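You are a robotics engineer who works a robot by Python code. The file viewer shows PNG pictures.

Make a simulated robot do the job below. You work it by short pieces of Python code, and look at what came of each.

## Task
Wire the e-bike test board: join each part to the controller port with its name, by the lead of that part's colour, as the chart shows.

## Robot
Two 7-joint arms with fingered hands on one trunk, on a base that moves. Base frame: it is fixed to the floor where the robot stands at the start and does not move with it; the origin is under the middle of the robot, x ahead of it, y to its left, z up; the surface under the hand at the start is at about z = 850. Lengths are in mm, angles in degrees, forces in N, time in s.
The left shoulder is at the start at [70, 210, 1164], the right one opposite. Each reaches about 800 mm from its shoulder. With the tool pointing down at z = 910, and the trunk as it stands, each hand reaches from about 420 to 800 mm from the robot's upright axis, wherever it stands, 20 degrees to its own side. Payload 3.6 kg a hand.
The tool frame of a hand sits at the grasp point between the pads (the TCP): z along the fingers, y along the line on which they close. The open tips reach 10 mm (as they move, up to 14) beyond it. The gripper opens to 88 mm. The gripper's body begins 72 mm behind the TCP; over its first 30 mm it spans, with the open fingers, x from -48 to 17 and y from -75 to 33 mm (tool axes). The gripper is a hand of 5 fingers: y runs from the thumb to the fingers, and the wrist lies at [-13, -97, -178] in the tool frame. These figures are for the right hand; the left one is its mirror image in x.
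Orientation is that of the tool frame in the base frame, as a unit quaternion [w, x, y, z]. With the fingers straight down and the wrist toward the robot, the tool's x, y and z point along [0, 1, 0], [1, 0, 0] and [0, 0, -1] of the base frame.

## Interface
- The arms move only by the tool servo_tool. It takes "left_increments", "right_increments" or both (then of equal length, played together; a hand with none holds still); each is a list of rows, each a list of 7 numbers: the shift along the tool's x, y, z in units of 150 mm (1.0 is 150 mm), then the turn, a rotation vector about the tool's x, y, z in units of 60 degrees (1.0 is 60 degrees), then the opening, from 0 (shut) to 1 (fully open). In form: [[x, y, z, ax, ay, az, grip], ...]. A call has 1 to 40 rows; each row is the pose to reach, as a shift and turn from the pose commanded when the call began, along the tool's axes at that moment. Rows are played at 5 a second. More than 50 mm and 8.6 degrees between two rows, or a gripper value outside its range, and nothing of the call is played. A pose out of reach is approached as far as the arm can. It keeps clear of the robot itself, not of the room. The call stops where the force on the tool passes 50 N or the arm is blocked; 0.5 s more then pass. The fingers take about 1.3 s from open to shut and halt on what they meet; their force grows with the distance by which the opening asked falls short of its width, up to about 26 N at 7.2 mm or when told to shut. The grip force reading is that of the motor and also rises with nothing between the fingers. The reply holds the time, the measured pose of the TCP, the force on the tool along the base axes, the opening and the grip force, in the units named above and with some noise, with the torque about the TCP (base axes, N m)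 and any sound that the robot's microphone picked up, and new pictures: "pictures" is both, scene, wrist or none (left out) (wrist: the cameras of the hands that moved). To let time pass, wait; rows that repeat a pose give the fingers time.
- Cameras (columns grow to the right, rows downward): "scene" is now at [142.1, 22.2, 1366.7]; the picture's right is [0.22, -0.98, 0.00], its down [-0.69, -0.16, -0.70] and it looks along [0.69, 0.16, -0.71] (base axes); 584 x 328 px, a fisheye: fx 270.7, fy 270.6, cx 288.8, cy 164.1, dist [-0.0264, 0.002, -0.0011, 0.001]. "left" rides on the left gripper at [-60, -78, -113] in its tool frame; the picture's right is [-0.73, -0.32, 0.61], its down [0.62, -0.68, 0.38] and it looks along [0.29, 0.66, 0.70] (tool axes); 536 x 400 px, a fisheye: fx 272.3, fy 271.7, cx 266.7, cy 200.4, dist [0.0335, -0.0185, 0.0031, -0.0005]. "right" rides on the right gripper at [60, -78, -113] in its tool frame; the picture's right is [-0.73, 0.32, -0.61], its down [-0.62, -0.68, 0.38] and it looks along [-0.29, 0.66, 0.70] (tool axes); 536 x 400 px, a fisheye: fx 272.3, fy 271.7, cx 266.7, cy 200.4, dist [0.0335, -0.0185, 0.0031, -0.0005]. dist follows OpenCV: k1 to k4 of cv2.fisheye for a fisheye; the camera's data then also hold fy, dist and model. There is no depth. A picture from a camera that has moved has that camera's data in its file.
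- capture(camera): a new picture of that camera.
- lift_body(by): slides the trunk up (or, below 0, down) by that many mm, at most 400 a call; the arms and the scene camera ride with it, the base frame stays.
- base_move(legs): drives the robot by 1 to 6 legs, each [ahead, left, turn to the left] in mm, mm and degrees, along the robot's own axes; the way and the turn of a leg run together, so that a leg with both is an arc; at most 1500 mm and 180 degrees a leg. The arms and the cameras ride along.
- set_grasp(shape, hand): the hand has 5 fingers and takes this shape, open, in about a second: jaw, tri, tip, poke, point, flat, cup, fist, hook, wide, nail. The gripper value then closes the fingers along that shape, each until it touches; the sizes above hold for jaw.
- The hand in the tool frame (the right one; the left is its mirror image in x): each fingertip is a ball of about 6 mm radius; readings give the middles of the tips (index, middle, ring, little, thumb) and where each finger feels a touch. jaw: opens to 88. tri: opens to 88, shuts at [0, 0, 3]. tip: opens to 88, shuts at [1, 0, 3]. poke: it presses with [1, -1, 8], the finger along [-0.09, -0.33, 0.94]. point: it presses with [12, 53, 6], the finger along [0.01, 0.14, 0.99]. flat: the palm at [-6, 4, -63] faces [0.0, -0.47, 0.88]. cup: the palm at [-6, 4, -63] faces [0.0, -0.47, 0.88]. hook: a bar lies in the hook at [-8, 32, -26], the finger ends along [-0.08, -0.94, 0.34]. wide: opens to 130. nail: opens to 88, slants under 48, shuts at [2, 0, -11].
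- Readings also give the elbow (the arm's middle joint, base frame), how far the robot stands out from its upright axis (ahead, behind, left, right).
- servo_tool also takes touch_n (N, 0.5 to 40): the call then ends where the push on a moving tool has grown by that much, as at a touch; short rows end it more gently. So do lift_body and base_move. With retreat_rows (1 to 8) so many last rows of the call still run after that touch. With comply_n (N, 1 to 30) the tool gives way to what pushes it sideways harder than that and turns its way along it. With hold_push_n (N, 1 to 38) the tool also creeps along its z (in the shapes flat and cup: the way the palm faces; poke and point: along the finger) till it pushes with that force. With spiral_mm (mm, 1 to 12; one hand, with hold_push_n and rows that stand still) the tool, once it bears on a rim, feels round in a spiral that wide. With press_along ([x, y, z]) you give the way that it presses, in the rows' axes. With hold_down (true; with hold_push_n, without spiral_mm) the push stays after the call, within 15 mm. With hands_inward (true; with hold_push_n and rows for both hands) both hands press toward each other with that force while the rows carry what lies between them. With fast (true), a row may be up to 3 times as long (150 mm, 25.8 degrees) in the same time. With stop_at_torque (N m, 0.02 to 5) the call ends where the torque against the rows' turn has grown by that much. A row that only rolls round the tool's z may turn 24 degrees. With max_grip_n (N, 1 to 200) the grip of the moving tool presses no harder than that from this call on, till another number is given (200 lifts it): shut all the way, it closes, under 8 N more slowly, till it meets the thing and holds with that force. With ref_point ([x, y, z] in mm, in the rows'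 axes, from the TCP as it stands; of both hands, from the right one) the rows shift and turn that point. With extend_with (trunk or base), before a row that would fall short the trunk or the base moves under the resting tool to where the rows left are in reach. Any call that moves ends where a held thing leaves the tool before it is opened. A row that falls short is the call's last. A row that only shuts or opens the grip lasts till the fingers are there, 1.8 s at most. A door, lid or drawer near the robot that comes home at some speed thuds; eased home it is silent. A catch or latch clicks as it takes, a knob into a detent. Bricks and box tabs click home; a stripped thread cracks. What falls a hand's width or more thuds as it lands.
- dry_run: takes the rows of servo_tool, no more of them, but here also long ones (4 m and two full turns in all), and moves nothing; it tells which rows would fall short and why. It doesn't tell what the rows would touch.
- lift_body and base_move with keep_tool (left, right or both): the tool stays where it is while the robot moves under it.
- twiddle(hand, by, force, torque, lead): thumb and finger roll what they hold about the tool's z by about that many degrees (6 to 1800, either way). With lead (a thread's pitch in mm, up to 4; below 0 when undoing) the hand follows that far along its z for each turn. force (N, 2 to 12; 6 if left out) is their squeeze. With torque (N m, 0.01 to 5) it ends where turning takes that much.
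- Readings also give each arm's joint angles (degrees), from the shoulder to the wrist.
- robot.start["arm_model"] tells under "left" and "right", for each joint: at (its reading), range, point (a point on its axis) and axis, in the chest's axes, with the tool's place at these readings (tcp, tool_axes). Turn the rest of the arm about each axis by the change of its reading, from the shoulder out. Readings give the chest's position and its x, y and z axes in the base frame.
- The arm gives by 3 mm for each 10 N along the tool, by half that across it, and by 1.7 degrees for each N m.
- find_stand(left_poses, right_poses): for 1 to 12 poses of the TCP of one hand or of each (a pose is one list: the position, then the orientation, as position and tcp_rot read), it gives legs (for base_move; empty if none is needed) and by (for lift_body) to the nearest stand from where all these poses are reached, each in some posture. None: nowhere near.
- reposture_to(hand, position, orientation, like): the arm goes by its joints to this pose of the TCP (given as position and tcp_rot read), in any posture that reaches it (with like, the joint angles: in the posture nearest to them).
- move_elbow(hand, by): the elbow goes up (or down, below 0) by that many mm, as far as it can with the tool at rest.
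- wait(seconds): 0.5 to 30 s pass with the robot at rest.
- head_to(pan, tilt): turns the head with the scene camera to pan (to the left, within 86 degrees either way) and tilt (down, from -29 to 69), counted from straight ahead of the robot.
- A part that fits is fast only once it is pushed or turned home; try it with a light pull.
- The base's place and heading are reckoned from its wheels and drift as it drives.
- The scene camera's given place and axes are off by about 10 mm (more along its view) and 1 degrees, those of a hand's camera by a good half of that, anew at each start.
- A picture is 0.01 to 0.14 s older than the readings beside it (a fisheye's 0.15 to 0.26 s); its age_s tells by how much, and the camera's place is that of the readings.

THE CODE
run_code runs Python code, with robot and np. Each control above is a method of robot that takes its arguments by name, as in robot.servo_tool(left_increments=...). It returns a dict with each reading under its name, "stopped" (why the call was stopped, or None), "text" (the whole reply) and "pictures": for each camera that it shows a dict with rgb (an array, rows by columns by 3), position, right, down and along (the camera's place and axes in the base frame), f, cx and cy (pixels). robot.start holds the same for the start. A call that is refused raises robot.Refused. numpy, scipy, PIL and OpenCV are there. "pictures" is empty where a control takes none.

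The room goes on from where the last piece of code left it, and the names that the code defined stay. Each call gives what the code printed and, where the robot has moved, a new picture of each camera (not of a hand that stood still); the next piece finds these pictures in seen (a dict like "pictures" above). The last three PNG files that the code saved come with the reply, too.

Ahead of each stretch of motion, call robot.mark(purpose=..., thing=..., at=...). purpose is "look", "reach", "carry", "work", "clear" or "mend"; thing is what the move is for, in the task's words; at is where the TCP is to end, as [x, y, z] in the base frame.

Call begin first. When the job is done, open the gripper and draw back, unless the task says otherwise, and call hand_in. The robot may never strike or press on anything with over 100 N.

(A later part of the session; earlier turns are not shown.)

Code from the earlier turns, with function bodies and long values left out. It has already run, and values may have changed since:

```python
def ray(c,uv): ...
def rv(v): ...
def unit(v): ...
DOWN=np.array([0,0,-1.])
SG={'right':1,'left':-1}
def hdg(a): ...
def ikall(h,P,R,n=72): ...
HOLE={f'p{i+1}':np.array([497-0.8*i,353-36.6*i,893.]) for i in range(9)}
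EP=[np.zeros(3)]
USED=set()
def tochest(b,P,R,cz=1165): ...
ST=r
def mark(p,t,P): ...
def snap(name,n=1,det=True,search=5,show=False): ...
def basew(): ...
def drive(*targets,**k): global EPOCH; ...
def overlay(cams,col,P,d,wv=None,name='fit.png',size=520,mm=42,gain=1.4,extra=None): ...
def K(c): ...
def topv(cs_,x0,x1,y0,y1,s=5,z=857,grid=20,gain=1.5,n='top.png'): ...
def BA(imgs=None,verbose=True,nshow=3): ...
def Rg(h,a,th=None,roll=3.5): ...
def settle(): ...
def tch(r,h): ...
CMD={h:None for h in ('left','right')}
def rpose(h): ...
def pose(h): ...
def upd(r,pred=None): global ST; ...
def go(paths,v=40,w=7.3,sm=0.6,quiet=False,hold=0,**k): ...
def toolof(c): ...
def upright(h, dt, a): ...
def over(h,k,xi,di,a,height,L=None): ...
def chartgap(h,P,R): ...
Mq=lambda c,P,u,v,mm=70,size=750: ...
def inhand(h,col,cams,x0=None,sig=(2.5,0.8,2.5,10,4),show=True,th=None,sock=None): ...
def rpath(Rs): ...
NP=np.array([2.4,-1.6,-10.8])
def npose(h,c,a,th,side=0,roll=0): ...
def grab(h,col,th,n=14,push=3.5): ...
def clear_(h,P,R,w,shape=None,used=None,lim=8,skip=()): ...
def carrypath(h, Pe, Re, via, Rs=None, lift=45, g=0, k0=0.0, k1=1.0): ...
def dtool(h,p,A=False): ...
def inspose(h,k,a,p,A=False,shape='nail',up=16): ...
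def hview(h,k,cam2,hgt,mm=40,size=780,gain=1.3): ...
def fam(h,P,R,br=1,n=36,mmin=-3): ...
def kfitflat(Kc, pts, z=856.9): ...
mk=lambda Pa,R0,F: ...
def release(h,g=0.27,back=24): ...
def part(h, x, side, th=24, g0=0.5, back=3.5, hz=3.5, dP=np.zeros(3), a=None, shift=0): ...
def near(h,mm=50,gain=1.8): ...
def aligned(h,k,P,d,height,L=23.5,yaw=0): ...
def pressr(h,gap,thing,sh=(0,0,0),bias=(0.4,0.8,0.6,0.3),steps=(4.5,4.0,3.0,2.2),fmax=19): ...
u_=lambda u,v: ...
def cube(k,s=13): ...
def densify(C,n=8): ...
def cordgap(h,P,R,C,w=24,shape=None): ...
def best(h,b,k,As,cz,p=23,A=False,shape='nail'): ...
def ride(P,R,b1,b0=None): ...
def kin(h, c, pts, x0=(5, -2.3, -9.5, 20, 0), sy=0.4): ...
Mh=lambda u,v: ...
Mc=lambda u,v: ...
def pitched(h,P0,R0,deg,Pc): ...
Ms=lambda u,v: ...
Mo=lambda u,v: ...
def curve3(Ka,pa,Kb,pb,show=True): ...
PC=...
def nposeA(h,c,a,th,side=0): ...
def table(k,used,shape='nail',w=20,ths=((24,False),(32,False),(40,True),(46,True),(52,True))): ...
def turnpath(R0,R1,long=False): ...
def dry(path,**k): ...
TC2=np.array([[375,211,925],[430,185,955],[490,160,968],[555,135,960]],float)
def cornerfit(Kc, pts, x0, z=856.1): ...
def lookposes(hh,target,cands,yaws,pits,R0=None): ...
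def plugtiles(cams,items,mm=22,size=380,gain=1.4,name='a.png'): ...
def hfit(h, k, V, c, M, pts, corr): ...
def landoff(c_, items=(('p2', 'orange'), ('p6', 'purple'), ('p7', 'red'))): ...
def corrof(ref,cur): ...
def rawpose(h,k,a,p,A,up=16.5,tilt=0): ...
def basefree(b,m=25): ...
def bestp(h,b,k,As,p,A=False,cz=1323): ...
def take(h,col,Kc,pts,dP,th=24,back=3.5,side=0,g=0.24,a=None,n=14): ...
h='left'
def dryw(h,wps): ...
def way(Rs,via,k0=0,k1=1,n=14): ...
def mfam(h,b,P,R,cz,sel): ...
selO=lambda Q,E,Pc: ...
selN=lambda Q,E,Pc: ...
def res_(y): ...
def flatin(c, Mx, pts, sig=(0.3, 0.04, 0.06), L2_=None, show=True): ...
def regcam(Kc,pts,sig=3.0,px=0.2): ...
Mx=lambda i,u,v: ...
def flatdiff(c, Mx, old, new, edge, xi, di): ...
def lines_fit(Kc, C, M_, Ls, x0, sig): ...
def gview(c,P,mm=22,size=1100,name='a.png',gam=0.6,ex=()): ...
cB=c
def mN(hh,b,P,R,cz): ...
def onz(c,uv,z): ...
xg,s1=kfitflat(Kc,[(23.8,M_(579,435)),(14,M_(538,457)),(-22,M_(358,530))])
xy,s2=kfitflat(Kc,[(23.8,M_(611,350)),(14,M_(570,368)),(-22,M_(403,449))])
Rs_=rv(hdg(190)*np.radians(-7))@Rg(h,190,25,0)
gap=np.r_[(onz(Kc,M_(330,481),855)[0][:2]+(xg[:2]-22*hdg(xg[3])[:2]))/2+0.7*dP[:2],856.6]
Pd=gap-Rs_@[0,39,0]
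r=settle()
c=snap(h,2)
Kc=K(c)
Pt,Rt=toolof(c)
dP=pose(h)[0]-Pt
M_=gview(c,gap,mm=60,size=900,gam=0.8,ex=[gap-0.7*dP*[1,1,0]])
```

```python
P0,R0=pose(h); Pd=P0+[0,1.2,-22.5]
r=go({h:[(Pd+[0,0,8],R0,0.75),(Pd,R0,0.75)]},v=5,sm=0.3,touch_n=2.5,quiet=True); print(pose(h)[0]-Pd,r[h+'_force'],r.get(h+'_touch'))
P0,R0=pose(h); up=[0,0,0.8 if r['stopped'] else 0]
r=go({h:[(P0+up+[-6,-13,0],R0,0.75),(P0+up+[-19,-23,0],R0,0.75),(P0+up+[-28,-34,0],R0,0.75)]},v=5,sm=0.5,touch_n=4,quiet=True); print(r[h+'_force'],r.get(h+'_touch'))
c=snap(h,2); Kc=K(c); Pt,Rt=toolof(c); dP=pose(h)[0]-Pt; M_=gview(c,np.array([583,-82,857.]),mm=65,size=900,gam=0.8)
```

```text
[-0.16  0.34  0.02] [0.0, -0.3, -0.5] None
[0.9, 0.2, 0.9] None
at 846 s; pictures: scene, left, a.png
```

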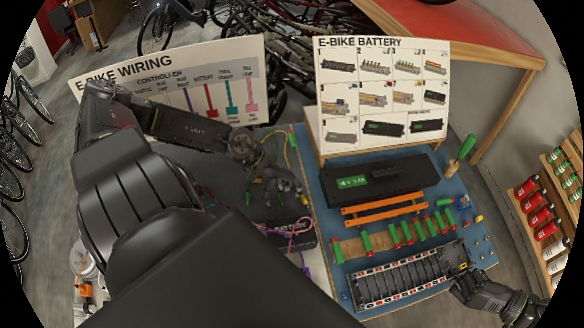

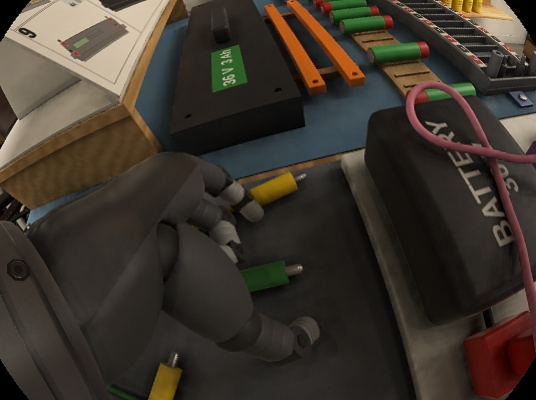

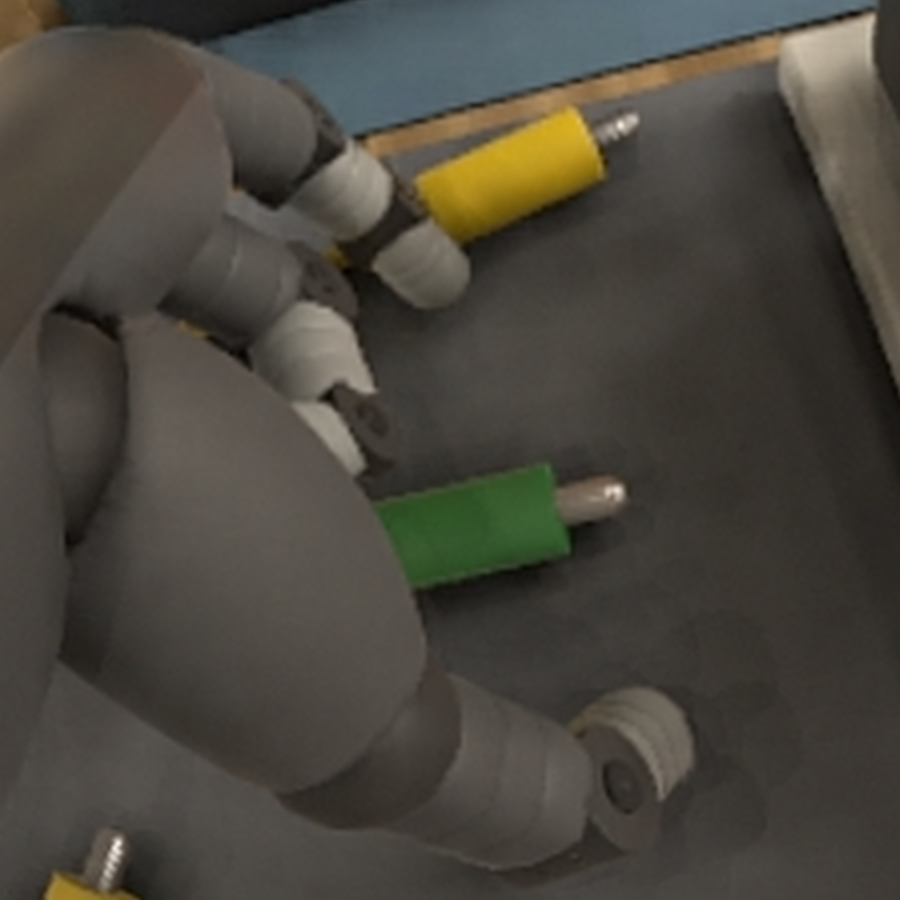

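```python
X=np.array([onz(Kc,M_(*u),856.9)[0] for u in ((629,492),(560,508),(395,545))]); a_=np.degrees(np.arctan2(*(X[0]-X[2])[1::-1]))%360; cen=(X[0]-23.8*hdg(a_)+X[1]-14*hdg(a_))/2; print(X,a_,cen,dP)
print('Y2',[onz(Kc,M_(*u),856.9)[0] for u in ((640,120),(590,141),(440,210))])
cen[:2]+=0.7*dP[:2]
Pg,R=npose(h,np.r_[cen[:2],854.3]-3.5*hdg(a_),a_,25); mark('reach','green lead, first plug',Pg)
r=go({h:[(Pg+[0,0,15],R,0.5),(Pg+[0,0,10],R,0.24)]},v=5,w=5,quiet=True,hold=1)
r=go({h:[(Pg+[0,0,6],R,0.24),(Pg,R,0.24)]},v=4.5,sm=0.3,touch_n=2.5,quiet=True); print('pinch z %.1f'%(pose(h)[0]+R@(NP*[SG[h],1,1]))[2],r[h+'_force'],r.get(h+'_touch'))
xi,di=grab(h,'green',25,n=16)
```

```text
[[559.9  -69.09 856.9 ]
 [569.61 -69.44 856.9 ]
 [593.31 -70.02 856.9 ]] 178.40797972719193 [583.65 -69.79 856.9 ] [ 0.98 -0.55 -1.32]
Y2 [array([ 541.79, -129.34,  856.9 ]), array([ 550.72, -127.96,  856.9 ]), array([ 577.18, -122.83,  856.9 ])]
t 850.5 stopped: stopped in row 4 (left hand): the force on the tool changed by as much as was asked; the commanded pose now lies on the row's line, as far along as the tool got | base [123.5, 42.5, -58.7] chest z 1280.1
  >> left joints allow a turn about the tool's z of [60.0, -10.0]
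  >> stopped in row 4 (left hand) the force on the tool changed by as much as was asked; the commanded pose now lies on the row's line, as far along as the tool got
  left [585.28 -71.19 847.5 ] F [0.1, -0.4, -0.5] w 19.8 gf 0.0 q [-10  75 -31  98 -55  34 128]
pinch z 858.3 [0.1, -0.4, -0.5] None
   w 7.1 gf 15.9 tips [-2.5, 6.8, -11.6] [-2.2, -11.3, -12.1] touch [[-3.1, 4.9, -10.6], None, None, None, [-2.1, -8.7, -11.6]]
   F [0.1, 0.2, 3.2] None [584.18 -71.7  845.4 ] t 853.0
  xi [-4.73 -1.09 -8.31 25.06 -3.38] out 2.3 along 2.8 w 7.2 touch [[-3.5, 4.3, -10.7], [-1.4, -9.3, -11.1]]
at 854 s; pictures: scene, left, fit.png
```

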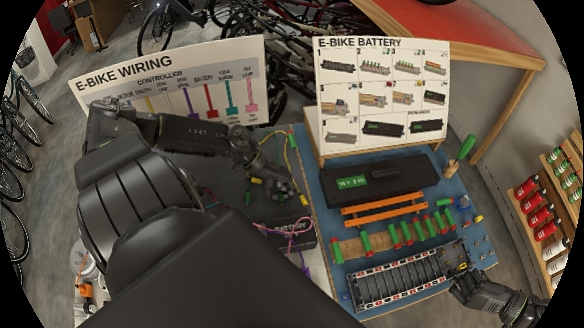

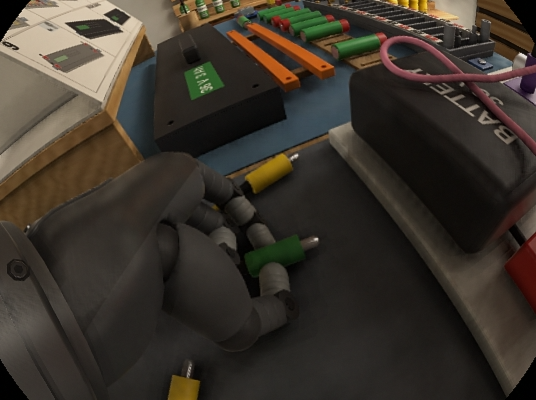

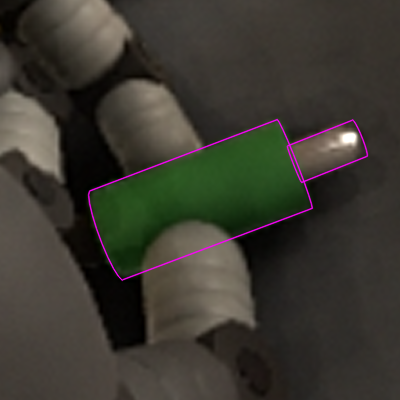

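```python
Pe,Re=over(h,'p1',xi,di,-80,40); P0,R0=pose(h); F_,an=rpath([R0,Re]); print(an,Pe)
Pm=np.array([690,130,985.]); Rm=F_(0.5)
path,an=carrypath(h,Pm,Rm,[(625,-50,945),(675,30,980)],lift=45,k0=0.05,k1=1.0); print(dry({h:path},v=20),chartgap(h,Pm,Rm),np.round(Rm,2))
mark('carry','green plug to the DISPLAY port',Pe)
r=go({h:path},v=20); r=settle(); tch(r,h)
c=snap(h,2); c1=snap('scene',6,search=9); BA(verbose=False)
topv([c1],520,860,-180,200,s=2.8,grid=20,gain=1.6)
```

```text
110.97357652596185 [497.97 341.56 961.4 ]
(True, 'every row is in reach') 65.05732720118601 [[ 0.8  -0.6   0.07]
 [-0.52 -0.74 -0.43]
 [ 0.31  0.31 -0.9 ]]
t 857.7 stopped: None | base [123.5, 42.5, -58.7] chest z 1280.4
  >> left_touch [[-3.2, 4.0, -9.5], None, None, None, [-2.4, -9.0, -9.9]]
  >> left joints allow a turn about the tool's z of [190.0, -150.0]
  left [689.82 130.35 984.73] F [-0.2, 0.4, -0.5] w 6.7 gf 7.0 q [ 22 111 -91  89  18  69  10]
   w 6.7 gf 7.2 tips [-2.6, 7.7, -10.5] [-3.1, -13.0, -10.8] touch [[-3.1, 3.6, -10.0], None, None, None, [-2.9, -8.6, -11.2]]
at 858 s; pictures: scene, left, top.png
```

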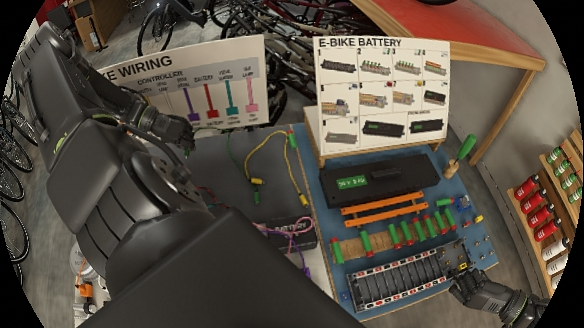

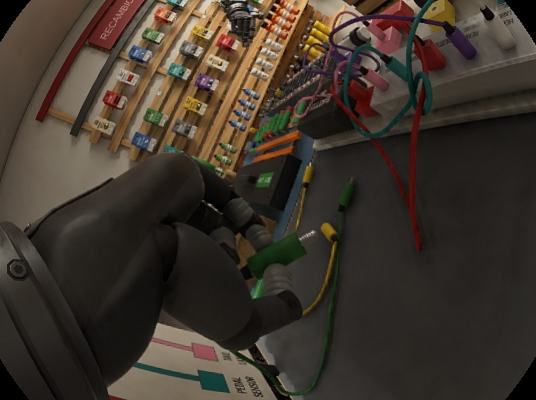

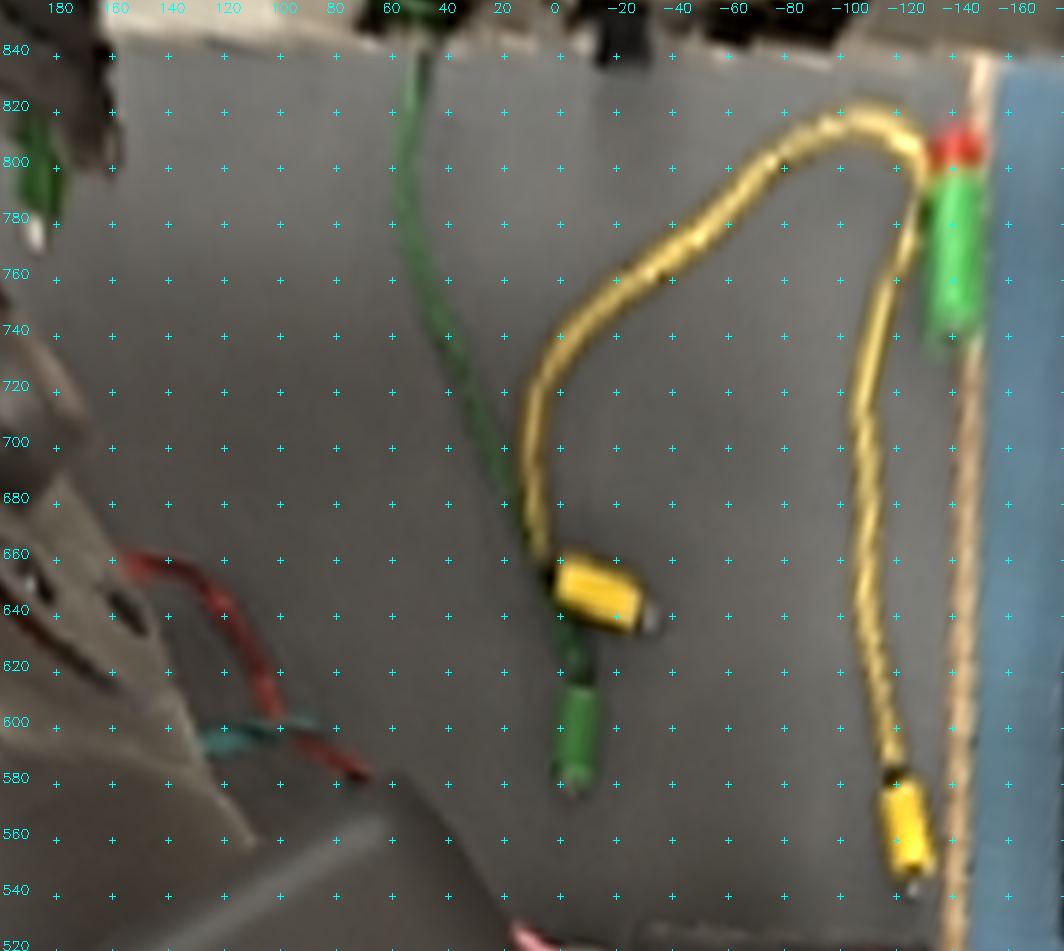

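```python
def fams(hh,b,P,R,cz,lab=''):
    Pc_,Rc_=tochest(b,P,R,cz); o=ikall(hh,Pc_,Rc_,n=48)
    if o is None: print(lab,'far'); return
    Q,m,E=o; s=lab
    for nm,ok in (('out+',(Q[:,2]<20)&(Q[:,5]>0)),('out-',(Q[:,2]<20)&(Q[:,5]<0)),('in+',(Q[:,2]>=20)&(Q[:,5]>0)),('in-',(Q[:,2]>=20)&(Q[:,5]<0))):
        k=np.where(ok&(E[:,2]>Pc_[2]+110)&(E[:,1]*-SG[hh]>200))[0]
        if len(k):
            i=k[m[k].argmax()]
            if m[i]>0: s+=' | %s m%d %s'%(nm,m[i],np.round(Q[i]).astype(int).tolist())
    print(s)
Pi,Ri=over(h,'p1',xi,di,-80,0)
for bb,cz_ in (((150,220,-38),1280),((150,220,-38),1340),((120,270,-43),1280),((120,270,-43),1340),((170,200,-30),1280),((170,200,-30),1340)):
    print(bb,cz_); fams(h,bb,Pm,Rm,cz_,'  mid'); fams(h,bb,Pi,Ri,cz_,'  p1'); fams(h,bb,*npose(h,[610,60,855],200,25),cz_,'  G1'); fams(h,bb,*inspose(h,'green',-58,25),cz_,'  gs-58'); fams(h,bb,*inspose(h,'green',-15,25),cz_,'  gs-15')
```

```text
(150, 220, -38) 1280
  mid | out+ m38 [76, 71, -102, 95, -28, 43, 65] | out- m30 [43, 70, -61, 95, 133, -49, -102]
  p1 | out+ m22 [30, 96, -104, 108, 2, 59, -54] | out- m4 [-61, 107, -27, 108, -155, -63, 105] | in+ m13 [157, 83, 125, 108, 10, 59, -61] | in- m3 [-63, 49, 26, 108, 133, -76, 169]
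  G1 | out+ m23 [75, 48, -123, 92, -42, 7, 148] | out- m52 [42, 52, -77, 92, 89, -27, -2]
  gs-58 | out+ m19 [-44, 83, -52, 125, 44, 40, -108] | out- m19 [-44, 83, -52, 125, -136, -40, 72] | in+ m19 [136, 97, 128, 125, 44, 40, -108] | in- m19 [136, 97, 128, 125, -136, -40, 72]
  gs-15 | out+ m15 [-44, 64, -63, 127, 77, 66, -138] | out- m15 [-44, 64, -63, 127, -103, -66, 42] | in+ m16 [124, 120, 131, 127, 73, 59, -136] | in- m16 [124, 120, 131, 127, -107, -59, 44]
(150, 220, -38) 1340
  mid | out+ m39 [66, 66, -100, 87, -23, 41, 55] | out- m30 [32, 63, -52, 87, 129, -51, -108]
  p1 | out+ m21 [-29, 83, -44, 96, -2, 60, -53] | out- m11 [-55, 62, 2, 96, 147, -67, 151] | in+ m10 [151, 97, 136, 96, -2, 60, -53]
  G1 | out+ m32 [58, 45, -108, 79, -42, 11, 139] | out- m56 [44, 46, -87, 79, 107, -19, -21]
  gs-58 | out+ m32 [-29, 73, -65, 112, 38, 40, -101] | out- m31 [15, 73, -116, 112, -125, -50, 66] | in+ m18 [151, 107, 115, 112, 38, 40, -101] | in- m18 [151, 107, 115, 112, -142, -40, 79]
  gs-15 | out+ m19 [-42, 56, -60, 114, 74, 62, -131] | out- m19 [-42, 56, -60, 114, -106, -62, 49] | in+ m19 [138, 124, 120, 114, 74, 62, -131] | in- m19 [138, 124, 120, 114, -106, -62, 49]
(120, 270, -43) 1280
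  mid | out+ m37 [73, 69, -98, 87, -27, 44, 67] | out- m29 [46, 67, -61, 87, 134, -50, -102]
  p1 | out+ m24 [7, 95, -79, 108, 10, 56, -56] | out- m9 [-56, 103, -26, 108, -154, -60, 110] | in+ m7 [-57, 46, 26, 108, -49, 74, -5] | in- m2 [141, 82, 141, 108, -162, -58, 117]
  G1 | out+ m27 [73, 47, -120, 83, -34, 10, 143] | out- m57 [51, 51, -86, 83, 101, -23, -8]
  gs-58 | out+ m17 [-25, 82, -67, 127, 55, 39, -113] | out- m17 [-25, 82, -67, 127, -125, -39, 67] | in+ m15 [155, 98, 113, 127, 55, 39, -113] | in- m15 [155, 98, 113, 127, -125, -39, 67]
  gs-15 | out+ m13 [-47, 58, -53, 130, 83, 61, -143] | out- m13 [-47, 58, -53, 130, -97, -61, 37] | in+ m13 [133, 122, 127, 130, 83, 61, -143] | in- m13 [133, 122, 127, 130, -97, -61, 37]
(120, 270, -43) 1340
  mid | out+ m38 [65, 64, -97, 79, -21, 43, 56] | out- m29 [35, 60, -53, 79, 130, -52, -108]
  p1 | out+ m23 [-37, 80, -30, 96, -3, 57, -48] | out- m14 [-51, 58, 4, 96, 145, -65, 157] | in+ m0 [170, 96, 118, 96, 5, 57, -54]
  G1 | out+ m36 [57, 43, -105, 70, -36, 15, 136] | out- m55 [40, 43, -75, 70, 105, -26, -23] | in+ m4 [16, -2, 21, 70, -145, 76, 135] | in- m4 [16, -2, 21, 70, 35, -76, -45]
  gs-58 | out+ m30 [-23, 72, -67, 114, 47, 38, -105] | out- m30 [-23, 72, -67, 114, -133, -38, 75] | in+ m15 [142, 111, 132, 114, 37, 34, -97] | in- m15 [142, 111, 132, 114, -143, -34, 83]
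  gs-15 | out+ m20 [-38, 53, -59, 117, 82, 61, -136] | out- m20 [-38, 53, -59, 117, -98, -61, 44] | in+ m20 [142, 127, 121, 117, 82, 61, -136] | in- m20 [142, 127, 121, 117, -98, -61, 44]
(170, 200, -30) 1280
  mid | out+ m39 [80, 63, -107, 95, -28, 42, 65] | out- m30 [56, 63, -75, 95, 134, -49, -102]
  p1 | out+ m22 [-43, 96, -29, 108, 1, 58, -53] | out- m5 [-60, 61, 17, 108, 138, -72, 165] | in+ m0 [-54, 50, 21, 108, -53, 81, -6]
  G1 | out+ m16 [76, 41, -124, 91, -50, 7, 156] | out- m52 [48, 46, -84, 91, 87, -28, -2]
  gs-58 | out+ m18 [-2, 85, -93, 125, 40, 37, -105] | out- m18 [-2, 85, -93, 125, -140, -37, 75] | in+ m3 [125, 98, 143, 125, 29, 33, -95] | in- m3 [125, 98, 143, 125, -151, -33, 85]
  gs-15 | out+ m16 [-46, 66, -60, 128, 73, 59, -137] | out- m16 [-46, 66, -60, 128, -107, -59, 43] | in+ m16 [134, 114, 120, 128, 73, 59, -137] | in- m16 [134, 114, 120, 128, -107, -59, 43]
(170, 200, -30) 1340
  mid | out+ m40 [72, 58, -106, 87, -23, 41, 55] | out- m30 [43, 57, -65, 87, 129, -50, -107]
  p1 | out+ m21 [27, 82, -99, 96, -4, 59, -51] | out- m14 [-43, 67, -9, 96, 145, -67, 153] | in+ m0 [169, 99, 124, 96, -12, 60, -45]
  G1 | out+ m26 [60, 38, -111, 79, -49, 12, 145] | out- m55 [42, 40, -82, 79, 96, -25, -17]
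  gs-58 | out+ m31 [-34, 72, -55, 112, 21, 35, -87] | out- m26 [10, 75, -106, 112, -137, -42, 75] | in+ m22 [146, 108, 125, 112, 21, 35, -87] | in- m4 [146, 108, 125, 112, -159, -35, 93]
  gs-15 | out+ m24 [-42, 57, -59, 114, 69, 55, -129] | out- m24 [-42, 57, -59, 114, -111, -55, 51] | in+ m24 [138, 123, 121, 114, 69, 55, -129] | in- m24 [138, 123, 121, 114, -111, -55, 51]
at 858 s; pictures: none, as the robot has not moved
```

```python
print(PC[:,2].max(),TC2[:,2].max())
mark('carry','green plug to the DISPLAY port',Pe)
r=upd(robot.lift_body(by=45,keep_tool='left')); 
for a_ in ('left','right'): CMD[a_]=rpose(a_)
r=drive((165,205,-31),keep_tool='left')
for a_ in ('left','right'): CMD[a_]=rpose(a_)
r=upd(robot.head_to(pan=42,tilt=58)); tch(ST,h)
c1=snap('scene',8,search=10); c2=snap('right',4,search=10); c=snap(h,3,search=10); BA(verbose=True); print(list(c1['obs']),list(c2['obs']),list(c['obs']),basew(),pose('left')[0],pose('right')[0])
overlay([K(c1),K(c2)],None,HOLE['p1']+[10,0,30],DOWN,mm=140,size=850,gain=1.4,extra=[HOLE['p1']+[0,0,z_] for z_ in (0,30,60,90)]+[HOLE['p4'],HOLE['green'],HOLE['yellow']])
```

```text
959.660201169003 968.0
t 864.4 stopped: None | base [163.0, 197.6, -30.6] chest z 1325.2
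  >> left_touch [[-3.2, 4.5, -9.1], None, None, None, [-3.2, -8.8, -11.2]]
  left [689.18 132.62 983.63] F [0.0, 0.0, 0.3] w 6.7 gf 7.3 q [ 47  61 -69  90 -48  49  73]
  right [ 453.01  -99.49 1065.2 ] F [-0.8, 0.2, -1.0] w 25.0 gf 0.1 q [  87   70 -120  122  -16   25    2]
   w 6.7 gf 6.9 tips [-2.6, 7.7, -10.5] [-3.1, -13.0, -10.8] touch [[-3.1, 3.7, -9.7], None, None, None, [-3.1, -8.8, -11.1]]
left [-6.22 -6.7   4.55 -0.31  0.39  0.04] sd [0.1  0.09 0.12 0.02 0.02 0.02]
right [-4.    5.7   2.58 -0.12 -0.25  0.05] sd [0.12 0.13 0.15 0.02 0.02 0.02]
EP [2.2  4.12 0.47] [15.08 15.09  1.51] p1 [497.08 351.11 896.77] p9 [487.98  62.72 896.81] [0.35 0.34 0.09] row z 885.0
scene 2 rms 0.03 max 0.05 jit [ 0.01  0.06  0.12 -0.07  0.06  0.04]
scene 2 rms 0.01 max 0.01 jit [-0.01  0.04 -0.02 -0.02 -0.02 -0.02]
scene 2 rms 0.02 max 0.02 jit [-0.02  0.04  0.07 -0.02 -0.03 -0.04]
['p4'] [] [] [165.13 199.24 -30.13] [688.93 135.3  983.67] [ 453.07  -99.49 1065.2 ]
at 865 s; pictures: scene, right, left, fit.png
```

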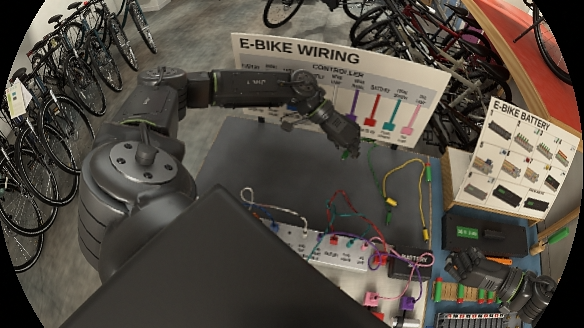

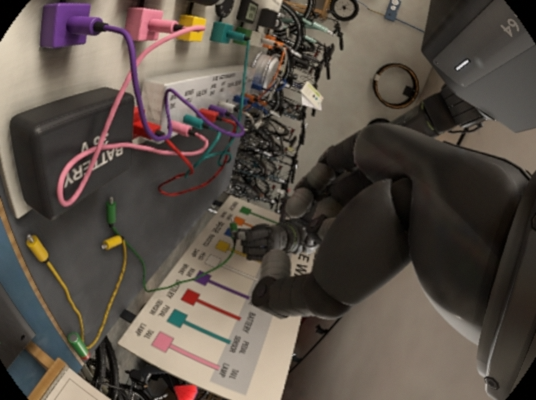

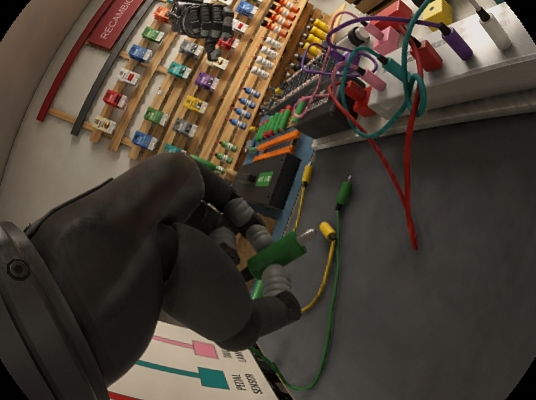

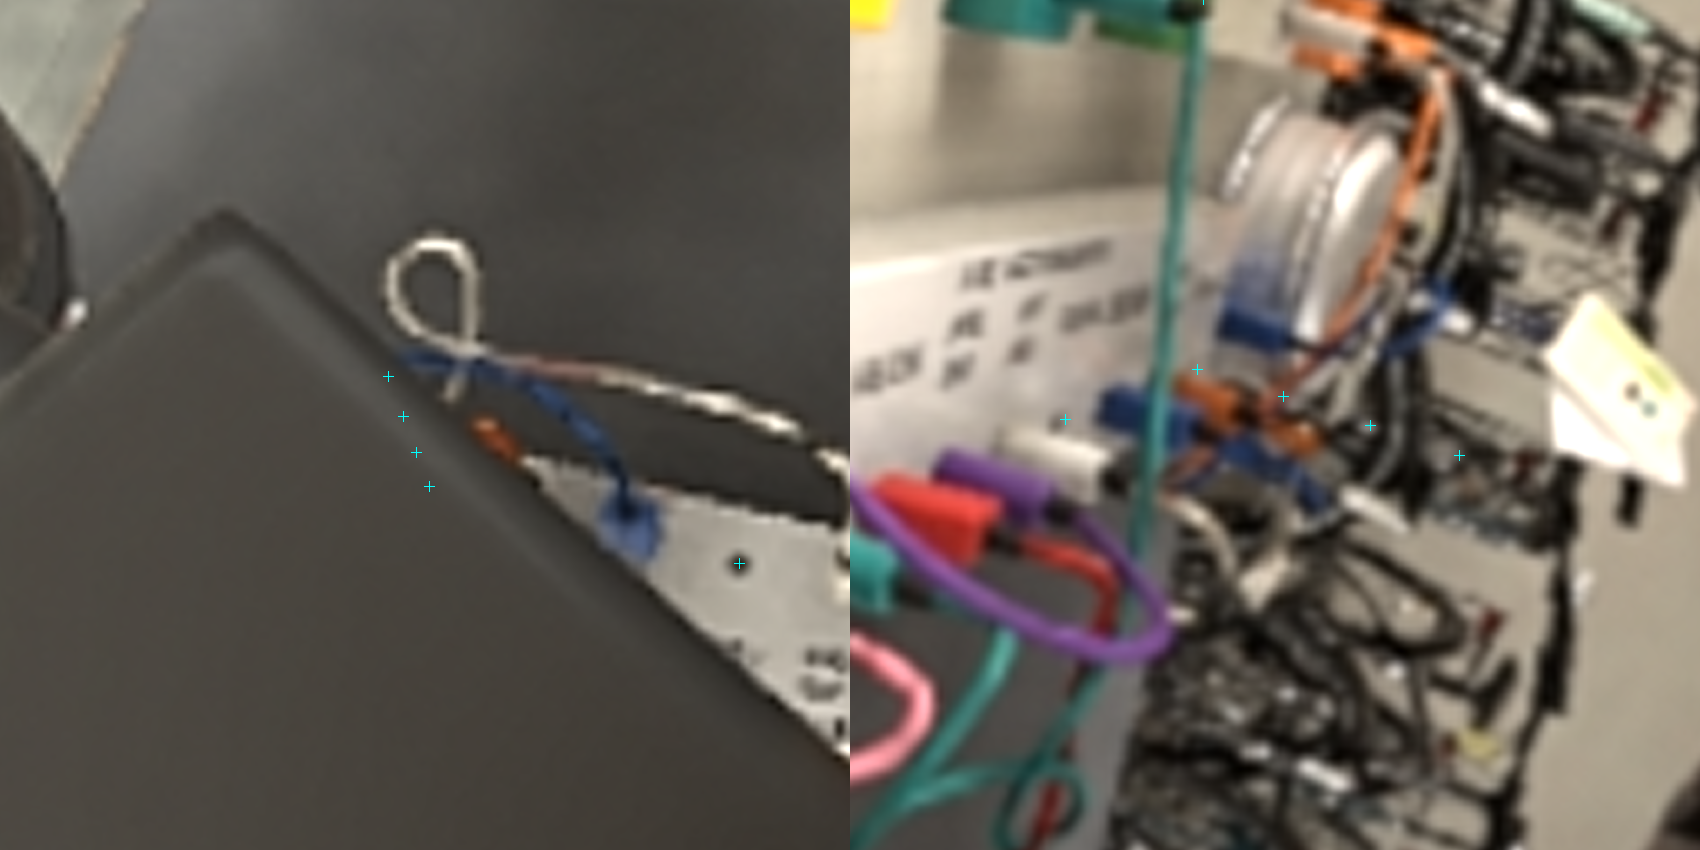

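```python
r=upd(robot.head_to(pan=12,tilt=54))
c1=snap('scene',10,search=8); BA(verbose=False); print(list(c1['obs']),EP[-1],K(c1)['position'])
overlay([K(c1)],None,HOLE['p1']+[0,-20,30],DOWN,mm=150,size=1000,gain=1.4,extra=[HOLE['p1']+[0,0,z_] for z_ in (0,30,60,90)]+[HOLE['p4'],HOLE['green'],HOLE['yellow']])
```

```text
['p1', 'p4', 'yellow'] [2.86 2.58 0.47] [ 294.57  156.15 1516.3 ]
at 867 s; pictures: scene, fit.png
```

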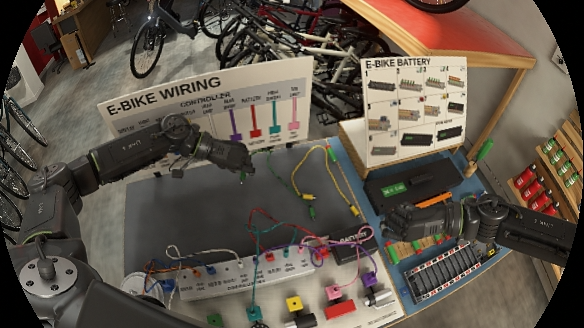

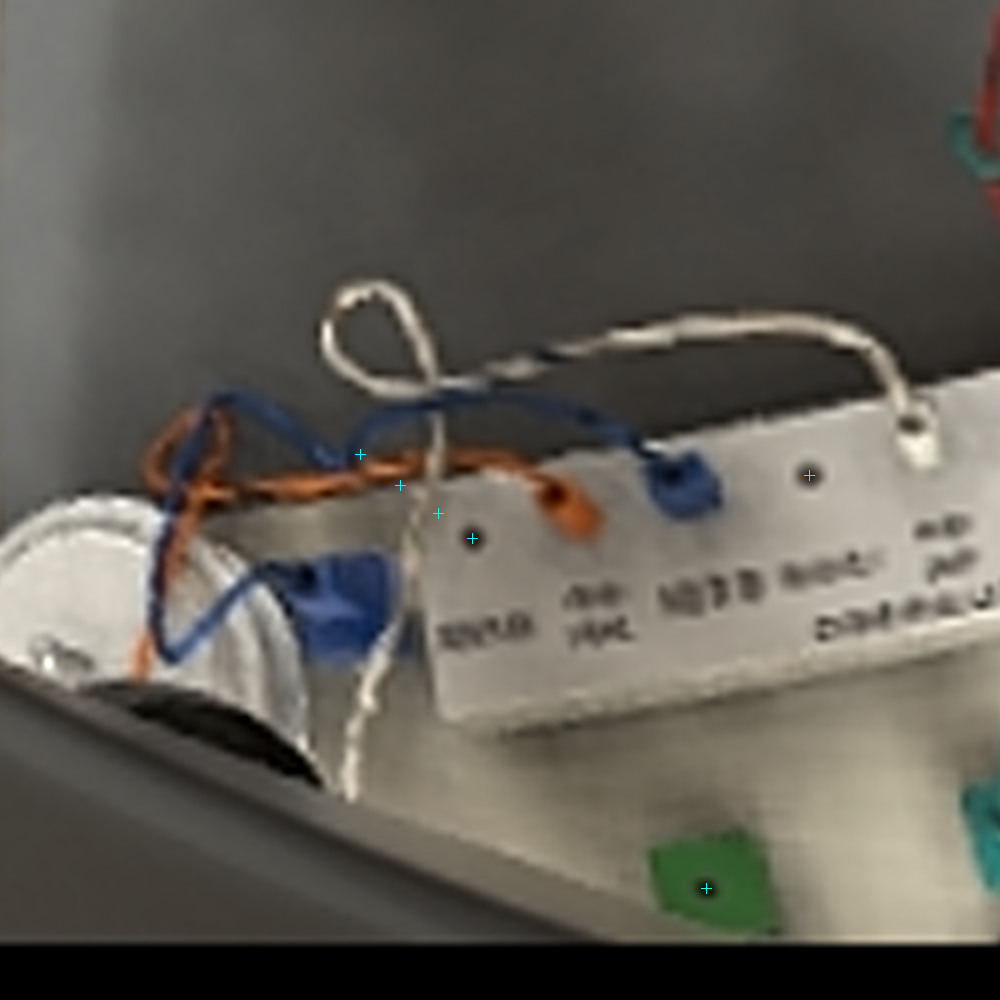

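```python
K1=K(c1); Pq=HOLE['p1']+[0,-20,30]; Ms=lambda L:[Mq(K1,Pq,u,v,150,1000) for u,v in L]; KB=K(cB); hb=lambda L:np.array(L,float)/2.4
print('white'); WC2=curve3(K1,Ms([(350,760),(380,665),(405,590),(420,520),(433,470),(438,410),(425,350),(385,290),(335,310),(345,370),(430,388),(520,365)]),KB,hb([(740,770),(790,808),(870,812),(930,805),(975,790),(1010,745),(1025,690),(985,640),(940,660),(935,750),(945,830),(975,940)]))
print('orange'); OC2=curve3(K1,Ms([(520,470),(470,460),(400,468),(330,483),(260,492)]),KB,hb([(940,893),(910,900),(905,870),(918,780),(918,650),(925,500),(935,380)]))
print('blue'); BC2=curve3(K1,Ms([(560,403),(490,397),(420,403),(370,425),(345,462),(290,430)]),KB,hb([(920,955),(922,800),(945,700),(990,600),(1050,480),(1040,400)]))
print('blue arch'); BA2=curve3(K1,Ms([(255,575),(210,620),(170,660),(158,590),(175,500)]),KB,hb([(860,648),(800,672),(745,675),(727,650),(760,585),(830,510),(920,445)]))
c=snap(h,3,det=False); xi,di,B_,e_=inhand(h,'green',[c],x0=[xi[0],-2.3,xi[2],25,0],sig=(2,0.02,2,4,3),show=False); print(xi,di); overlay([K(c)],'green',*B_,mm=28,gain=1.8,size=500)
```

```text
white
   [422. 382. 953.] 1.0
   [447. 367. 954.] 0.6
   [493. 386. 870.] 0.1
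   [510. 372. 884.] 0.0
   [505. 346. 940.] 0.5
   [525. 343. 936.] 0.2
   [538. 339. 953.] 0.4
   [565. 353. 940.] 0.6
   [556. 366. 953.] 0.5
   [526. 356. 977.] 0.2
   [537. 348. 924.] 0.4
   [527. 311. 952.] 0.2
orange
   [498. 318. 945.] 0.4
   [503. 332. 948.] 0.3
   [510. 358. 935.] 0.7
   [515. 387. 920.] 0.3
   [523. 419. 902.] 0.6
blue
   [510. 299. 959.] 8.9
   [517. 320. 957.] 1.0
   [523. 344. 949.] 0.1
   [528. 368. 929.] 0.8
   [529. 389. 899.] 0.2
   [558. 422. 862.] 0.4
blue arch
   [483. 406. 944.] 0.7
   [467. 416. 958.] 0.6
   [486. 479. 860.] 0.2
   [498. 462. 897.] 0.2
   [529. 454. 894.] 0.3
[-5.79 -2.27 -9.12 15.5   6.84] [-0.96  0.12  0.27]
at 867 s; pictures: fit.png
```

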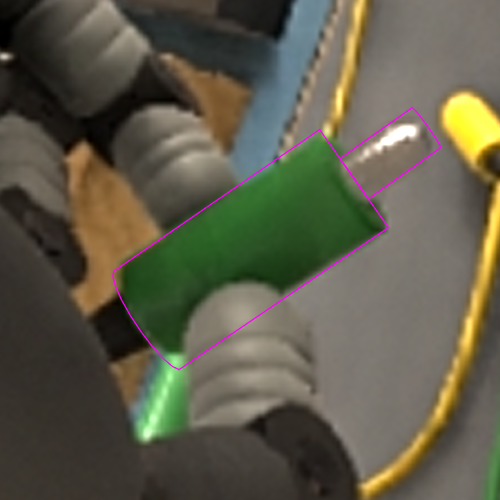

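```python
c2=snap('right',6,det=False); c1=snap('scene',10,search=6); BA(verbose=False)
overlay([K(c),K(c2),K(c1)],'green',*B_,mm=32,gain=1.9,size=560); print(ST[h+'_fingertips'],ST[h+'_touch'],np.round(pose(h)[1],2))
```

```text
[[-2.6, 7.7, -10.5], [7.4, -1.6, -48.5], [21.3, -4.2, -54.9], [31.0, -3.5, -59.4], [-3.1, -13.0, -10.8]] [[-3.2, 3.1, -9.9], None, None, None, [-2.9, -8.8, -10.4]] [[ 0.8  -0.59  0.08]
 [-0.51 -0.74 -0.43]
 [ 0.31  0.31 -0.9 ]]
at 867 s; pictures: fit.png
```

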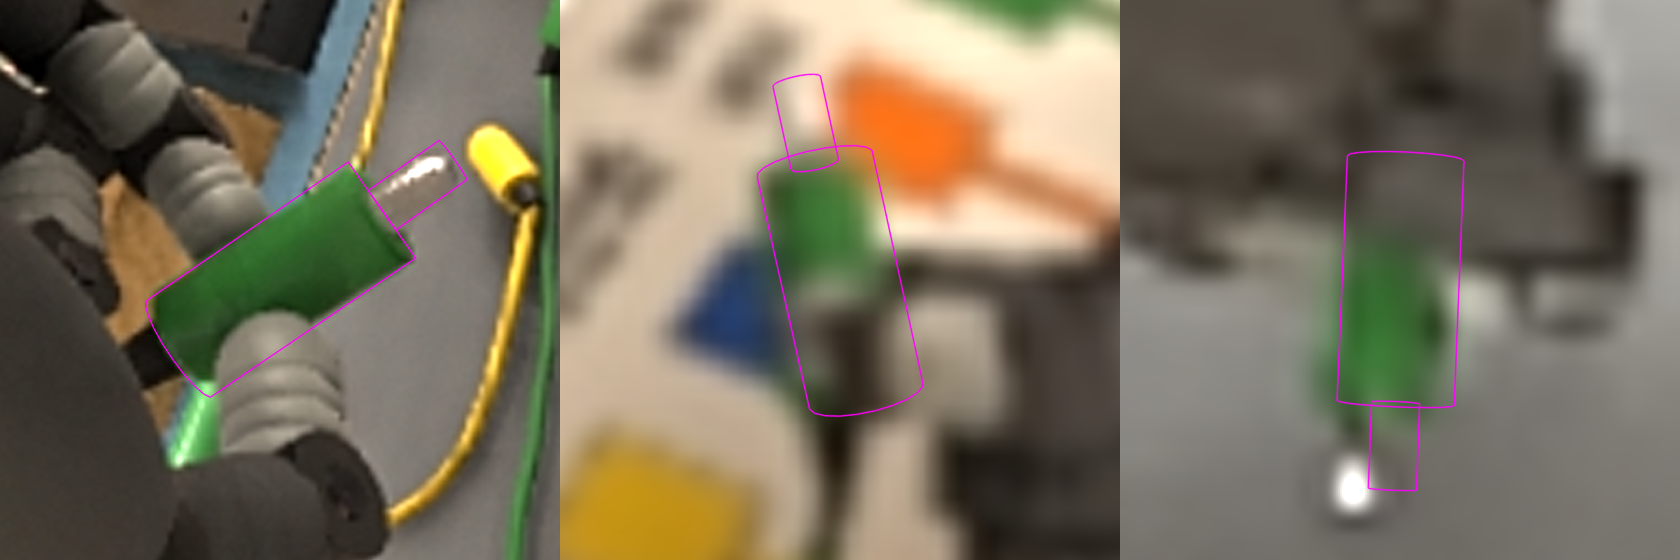

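```python
xi=np.array([-5.9,-2.6,-10.2]); di=unit(np.array([-np.cos(np.radians(8)),0.02,np.sin(np.radians(8))]))
for a_ in (-90,-85,-80,-75,-70):
    for p_ in (20,25,30):
        P,R=inspose(h,'p1',a_,p_,False,'nail',up=17); print(a_,p_,clear_(h,P,R,7,'nail',USED,lim=4)[:3],'open',clear_(h,P,R,20,'nail',USED,lim=1)[:2])
Re=upright(h,dtool(h,26,False),-80); tipT=xi+23.8*di
Pe=HOLE['p1']+[0,24,72]-Re@tipT; print(Pe,Re@di)
path,an=carrypath(h,Pe,Re,[(650,250,1025),(570,350,1030)],lift=8,k0=0,k1=0.85); print(an,dry({h:path},v=20))
P1=HOLE['p1']+[0,0,-10]-Re@tipT; print(dryw(h,[(p,R) for p,R,g in path]+[(Pe+[0,0,-45],Re),(P1,Re)]))
```

```text
-90 20 [(-2.0, 'plug_blue', 'palm')] open [(-2.0, 'plug_blue', 'palm')]
-90 25 [(1.2, 'plug_blue', 'palm')] open []
-90 30 [] open []
-85 20 [(0.5, 'plug_blue', 'palm')] open [(0.5, 'plug_blue', 'palm')]
-85 25 [(3.6, 'plug_blue', 'palm')] open []
-85 30 [] open []
-80 20 [(3.2, 'plug_blue', 'palm')] open []
-80 25 [] open []
-80 30 [] open []
-75 20 [(2.0, 'plug_blue', 'thenar')] open []
-75 25 [] open []
-75 30 [] open []
-70 20 [(-5.4, 'motor', 'cam'), (-0.9, 'plug_blue', 'thenar')] open [(-5.4, 'motor', 'cam'), (-0.9, 'plug_blue', 'thenar')]
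-70 25 [(-5.7, 'motor', 'cam'), (2.6, 'plug_blue', 'thenar')] open [(-5.7, 'motor', 'cam')]
-70 30 [(-5.8, 'motor', 'cam')] open [(-5.8, 'motor', 'cam')]
[498.31 355.92 992.23] [-0.07  0.3  -0.95]
57.858586341908094 (True, 'every row is in reach')
every row is in reach
at 867 s; pictures: scene
```

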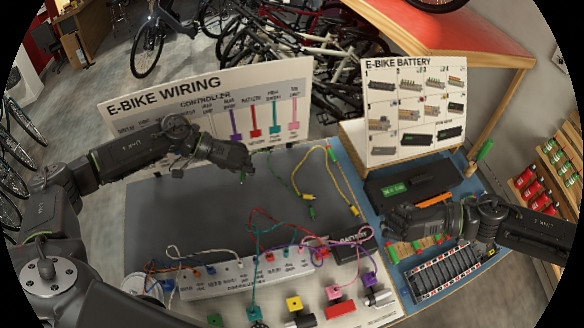

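```python
path,an=carrypath(h,Pe,Re,[(655,250,1005),(580,355,1012),(520,362,1003)],lift=3,k0=0,k1=0.85); print(dry({h:path},v=20))
mark('carry','green plug to the DISPLAY port',P1)
r=go({h:path},v=20); r=settle(); tch(r,h)
c=snap(h,3,search=6); c2=snap('right',6,det=False); c1=snap('scene',10,search=6); BA(verbose=False); Pt,Rt=toolof(c); print(list(c['obs']),list(c1['obs']),pose(h)[0]-Pt)
overlay([K(c),K(c2),K(c1)],'green',Pt+Rt@xi,Rt@di,mm=30,gain=1.7,size=520,name='fit2.png')
overlay([K(c),K(c2),K(c1)],None,HOLE['p1']+[0,0,45],DOWN,mm=85,gain=1.5,size=600,extra=[HOLE['p1']+[0,0,z_] for z_ in (0,30,60)])
```

```text
(True, 'every row is in reach')
t 871.2 stopped: None | base [162.9, 197.6, -30.6] chest z 1325.8
  >> left_touch [[-2.5, 3.7, -9.9], None, None, None, [-2.4, -9.4, -11.7]]
  >> left joints allow a turn about the tool's z of [100.0, -50.0]
  left [498.33 356.16 992.4 ] F [-0.4, 0.2, -0.7] w 6.8 gf 7.4 q [ 11 100 -78 112  -6  59 -49]
   w 6.8 gf 7.3 tips [-2.6, 7.7, -10.5] [-1.5, -12.9, -12.5] touch [[-2.5, 4.1, -9.1], None, None, None, [-2.2, -8.9, -12.0]]
['p1', 'green'] ['p1', 'p4', 'green', 'yellow'] [ 1.16 -0.6  -0.57]
at 872 s; pictures: scene, left, fit2.png, fit.png
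```

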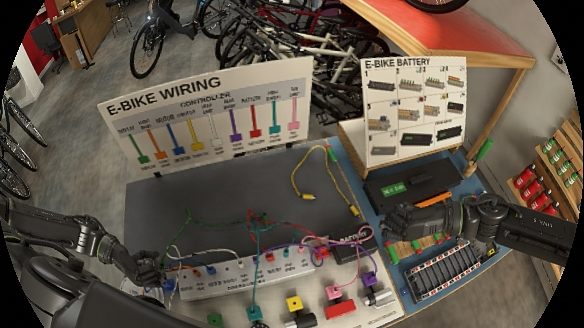

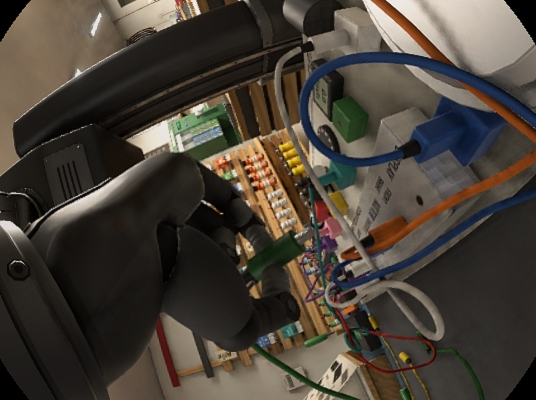

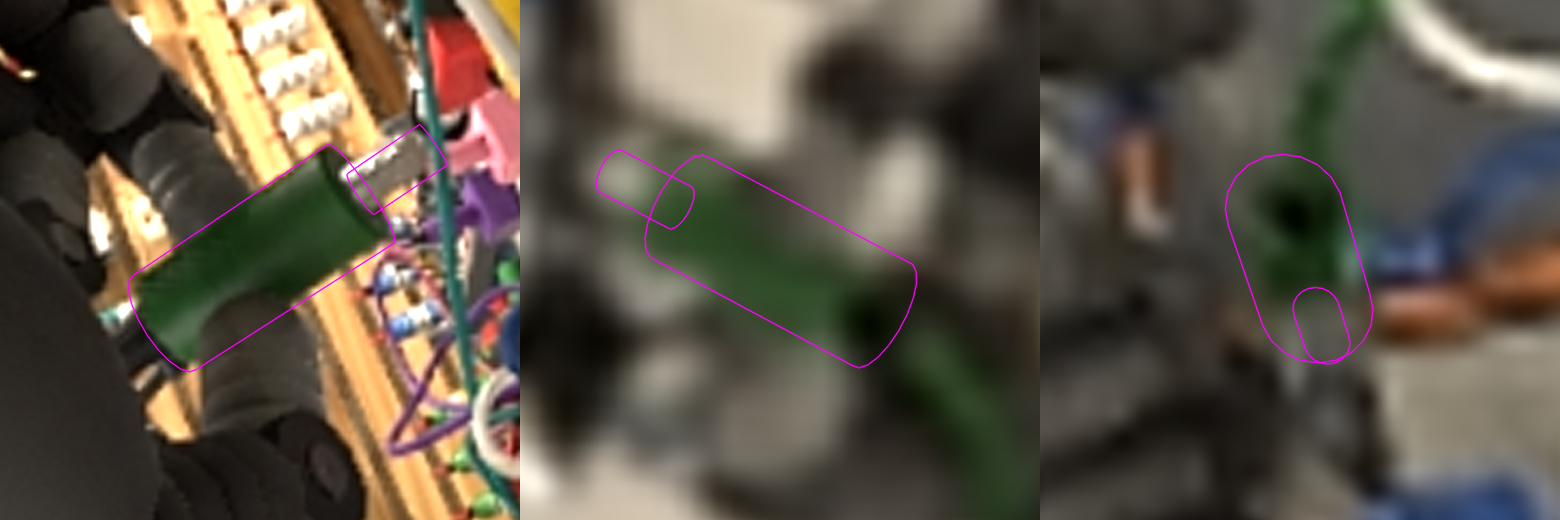

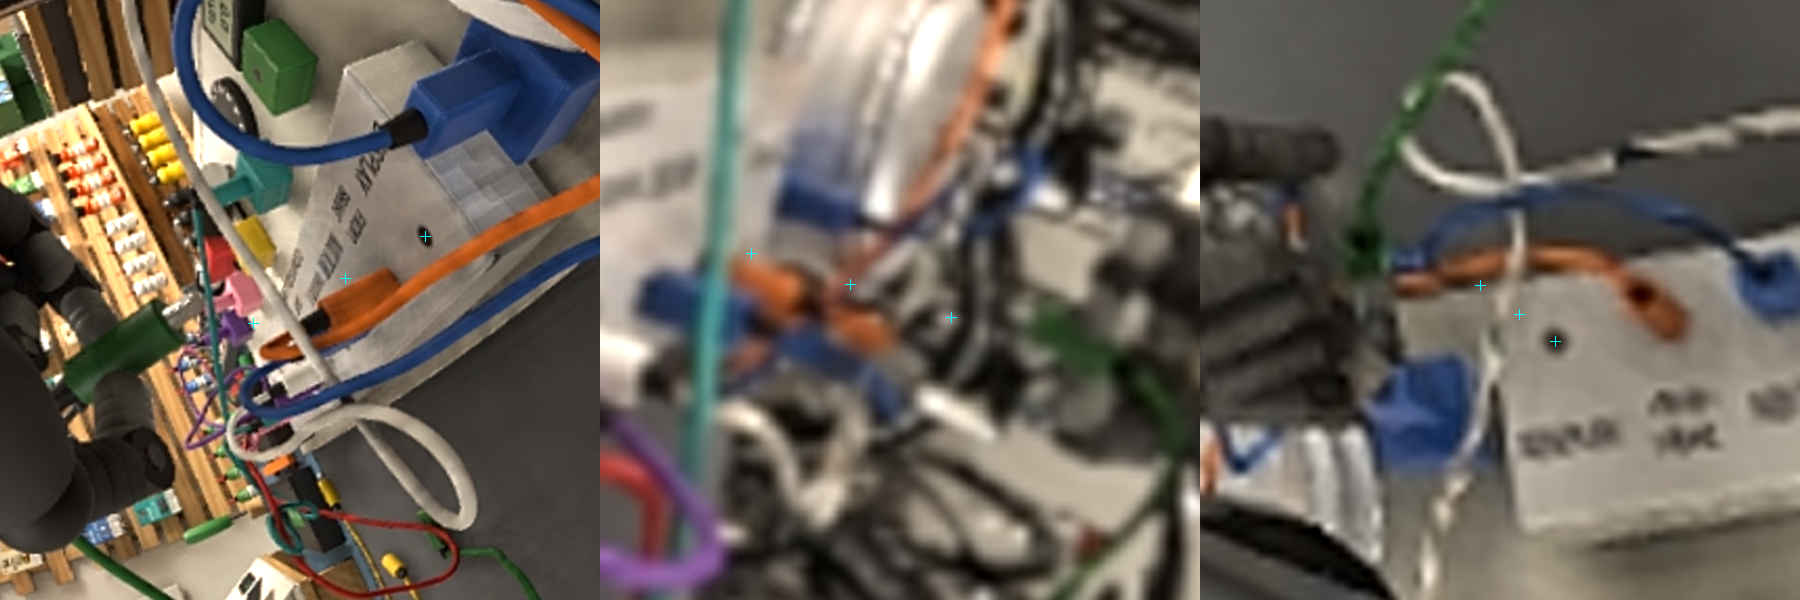

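```python
P0,R0=pose(h); H1=HOLE['p1']; dq=R0@di; Pl=lambda t:H1+np.array(t,float)-R0@tipT
path=[(Pl([0,29,60]),R0,0),(Pl([0,29,30]),R0,0),(Pl([0,10,19]),R0,0),(Pl(-9*dq),R0,0)]; print(dry({h:path},v=8))
r=go({h:path},v=8,sm=0.5,touch_n=4.5); r=settle(); tch(r,h)
V,c,M=hview(h,'p1','scene',10,mm=40,size=800,gain=1.6)
c2=snap('right',6,det=False); Pt,Rt=toolof(c); overlay([K(c),K(c2),V[1]],'green',Pt+Rt@xi,Rt@di,mm=30,gain=1.7,size=520,name='fit2.png',extra=[H1])
```

```text
(True, 'every row is in reach')
t 876.0 stopped: None | base [162.9, 197.6, -30.6] chest z 1325.8
  >> left_touch [[-5.1, 4.5, -10.6], None, None, None, [-3.0, -9.5, -11.8]]
  >> left joints allow a turn about the tool's z of [60.0, -360.0]
  left [499.05 328.99 929.02] F [-1.2, 1.2, 1.2] w 6.6 gf 7.4 q [ 11  87 -78 104 -10  55 -46]
   w 4.9 gf 7.4 tips [-2.8, 7.2, -9.6] [-2.0, -13.3, -11.1] touch [[-2.7, 4.1, -10.1], None, None, None, [-2.0, -8.4, -10.7]]
[497.56 330.92 930.33] [499.03 328.78 929.16] [] 3
at 877 s; pictures: scene, left, fit.png, fit2.png
```

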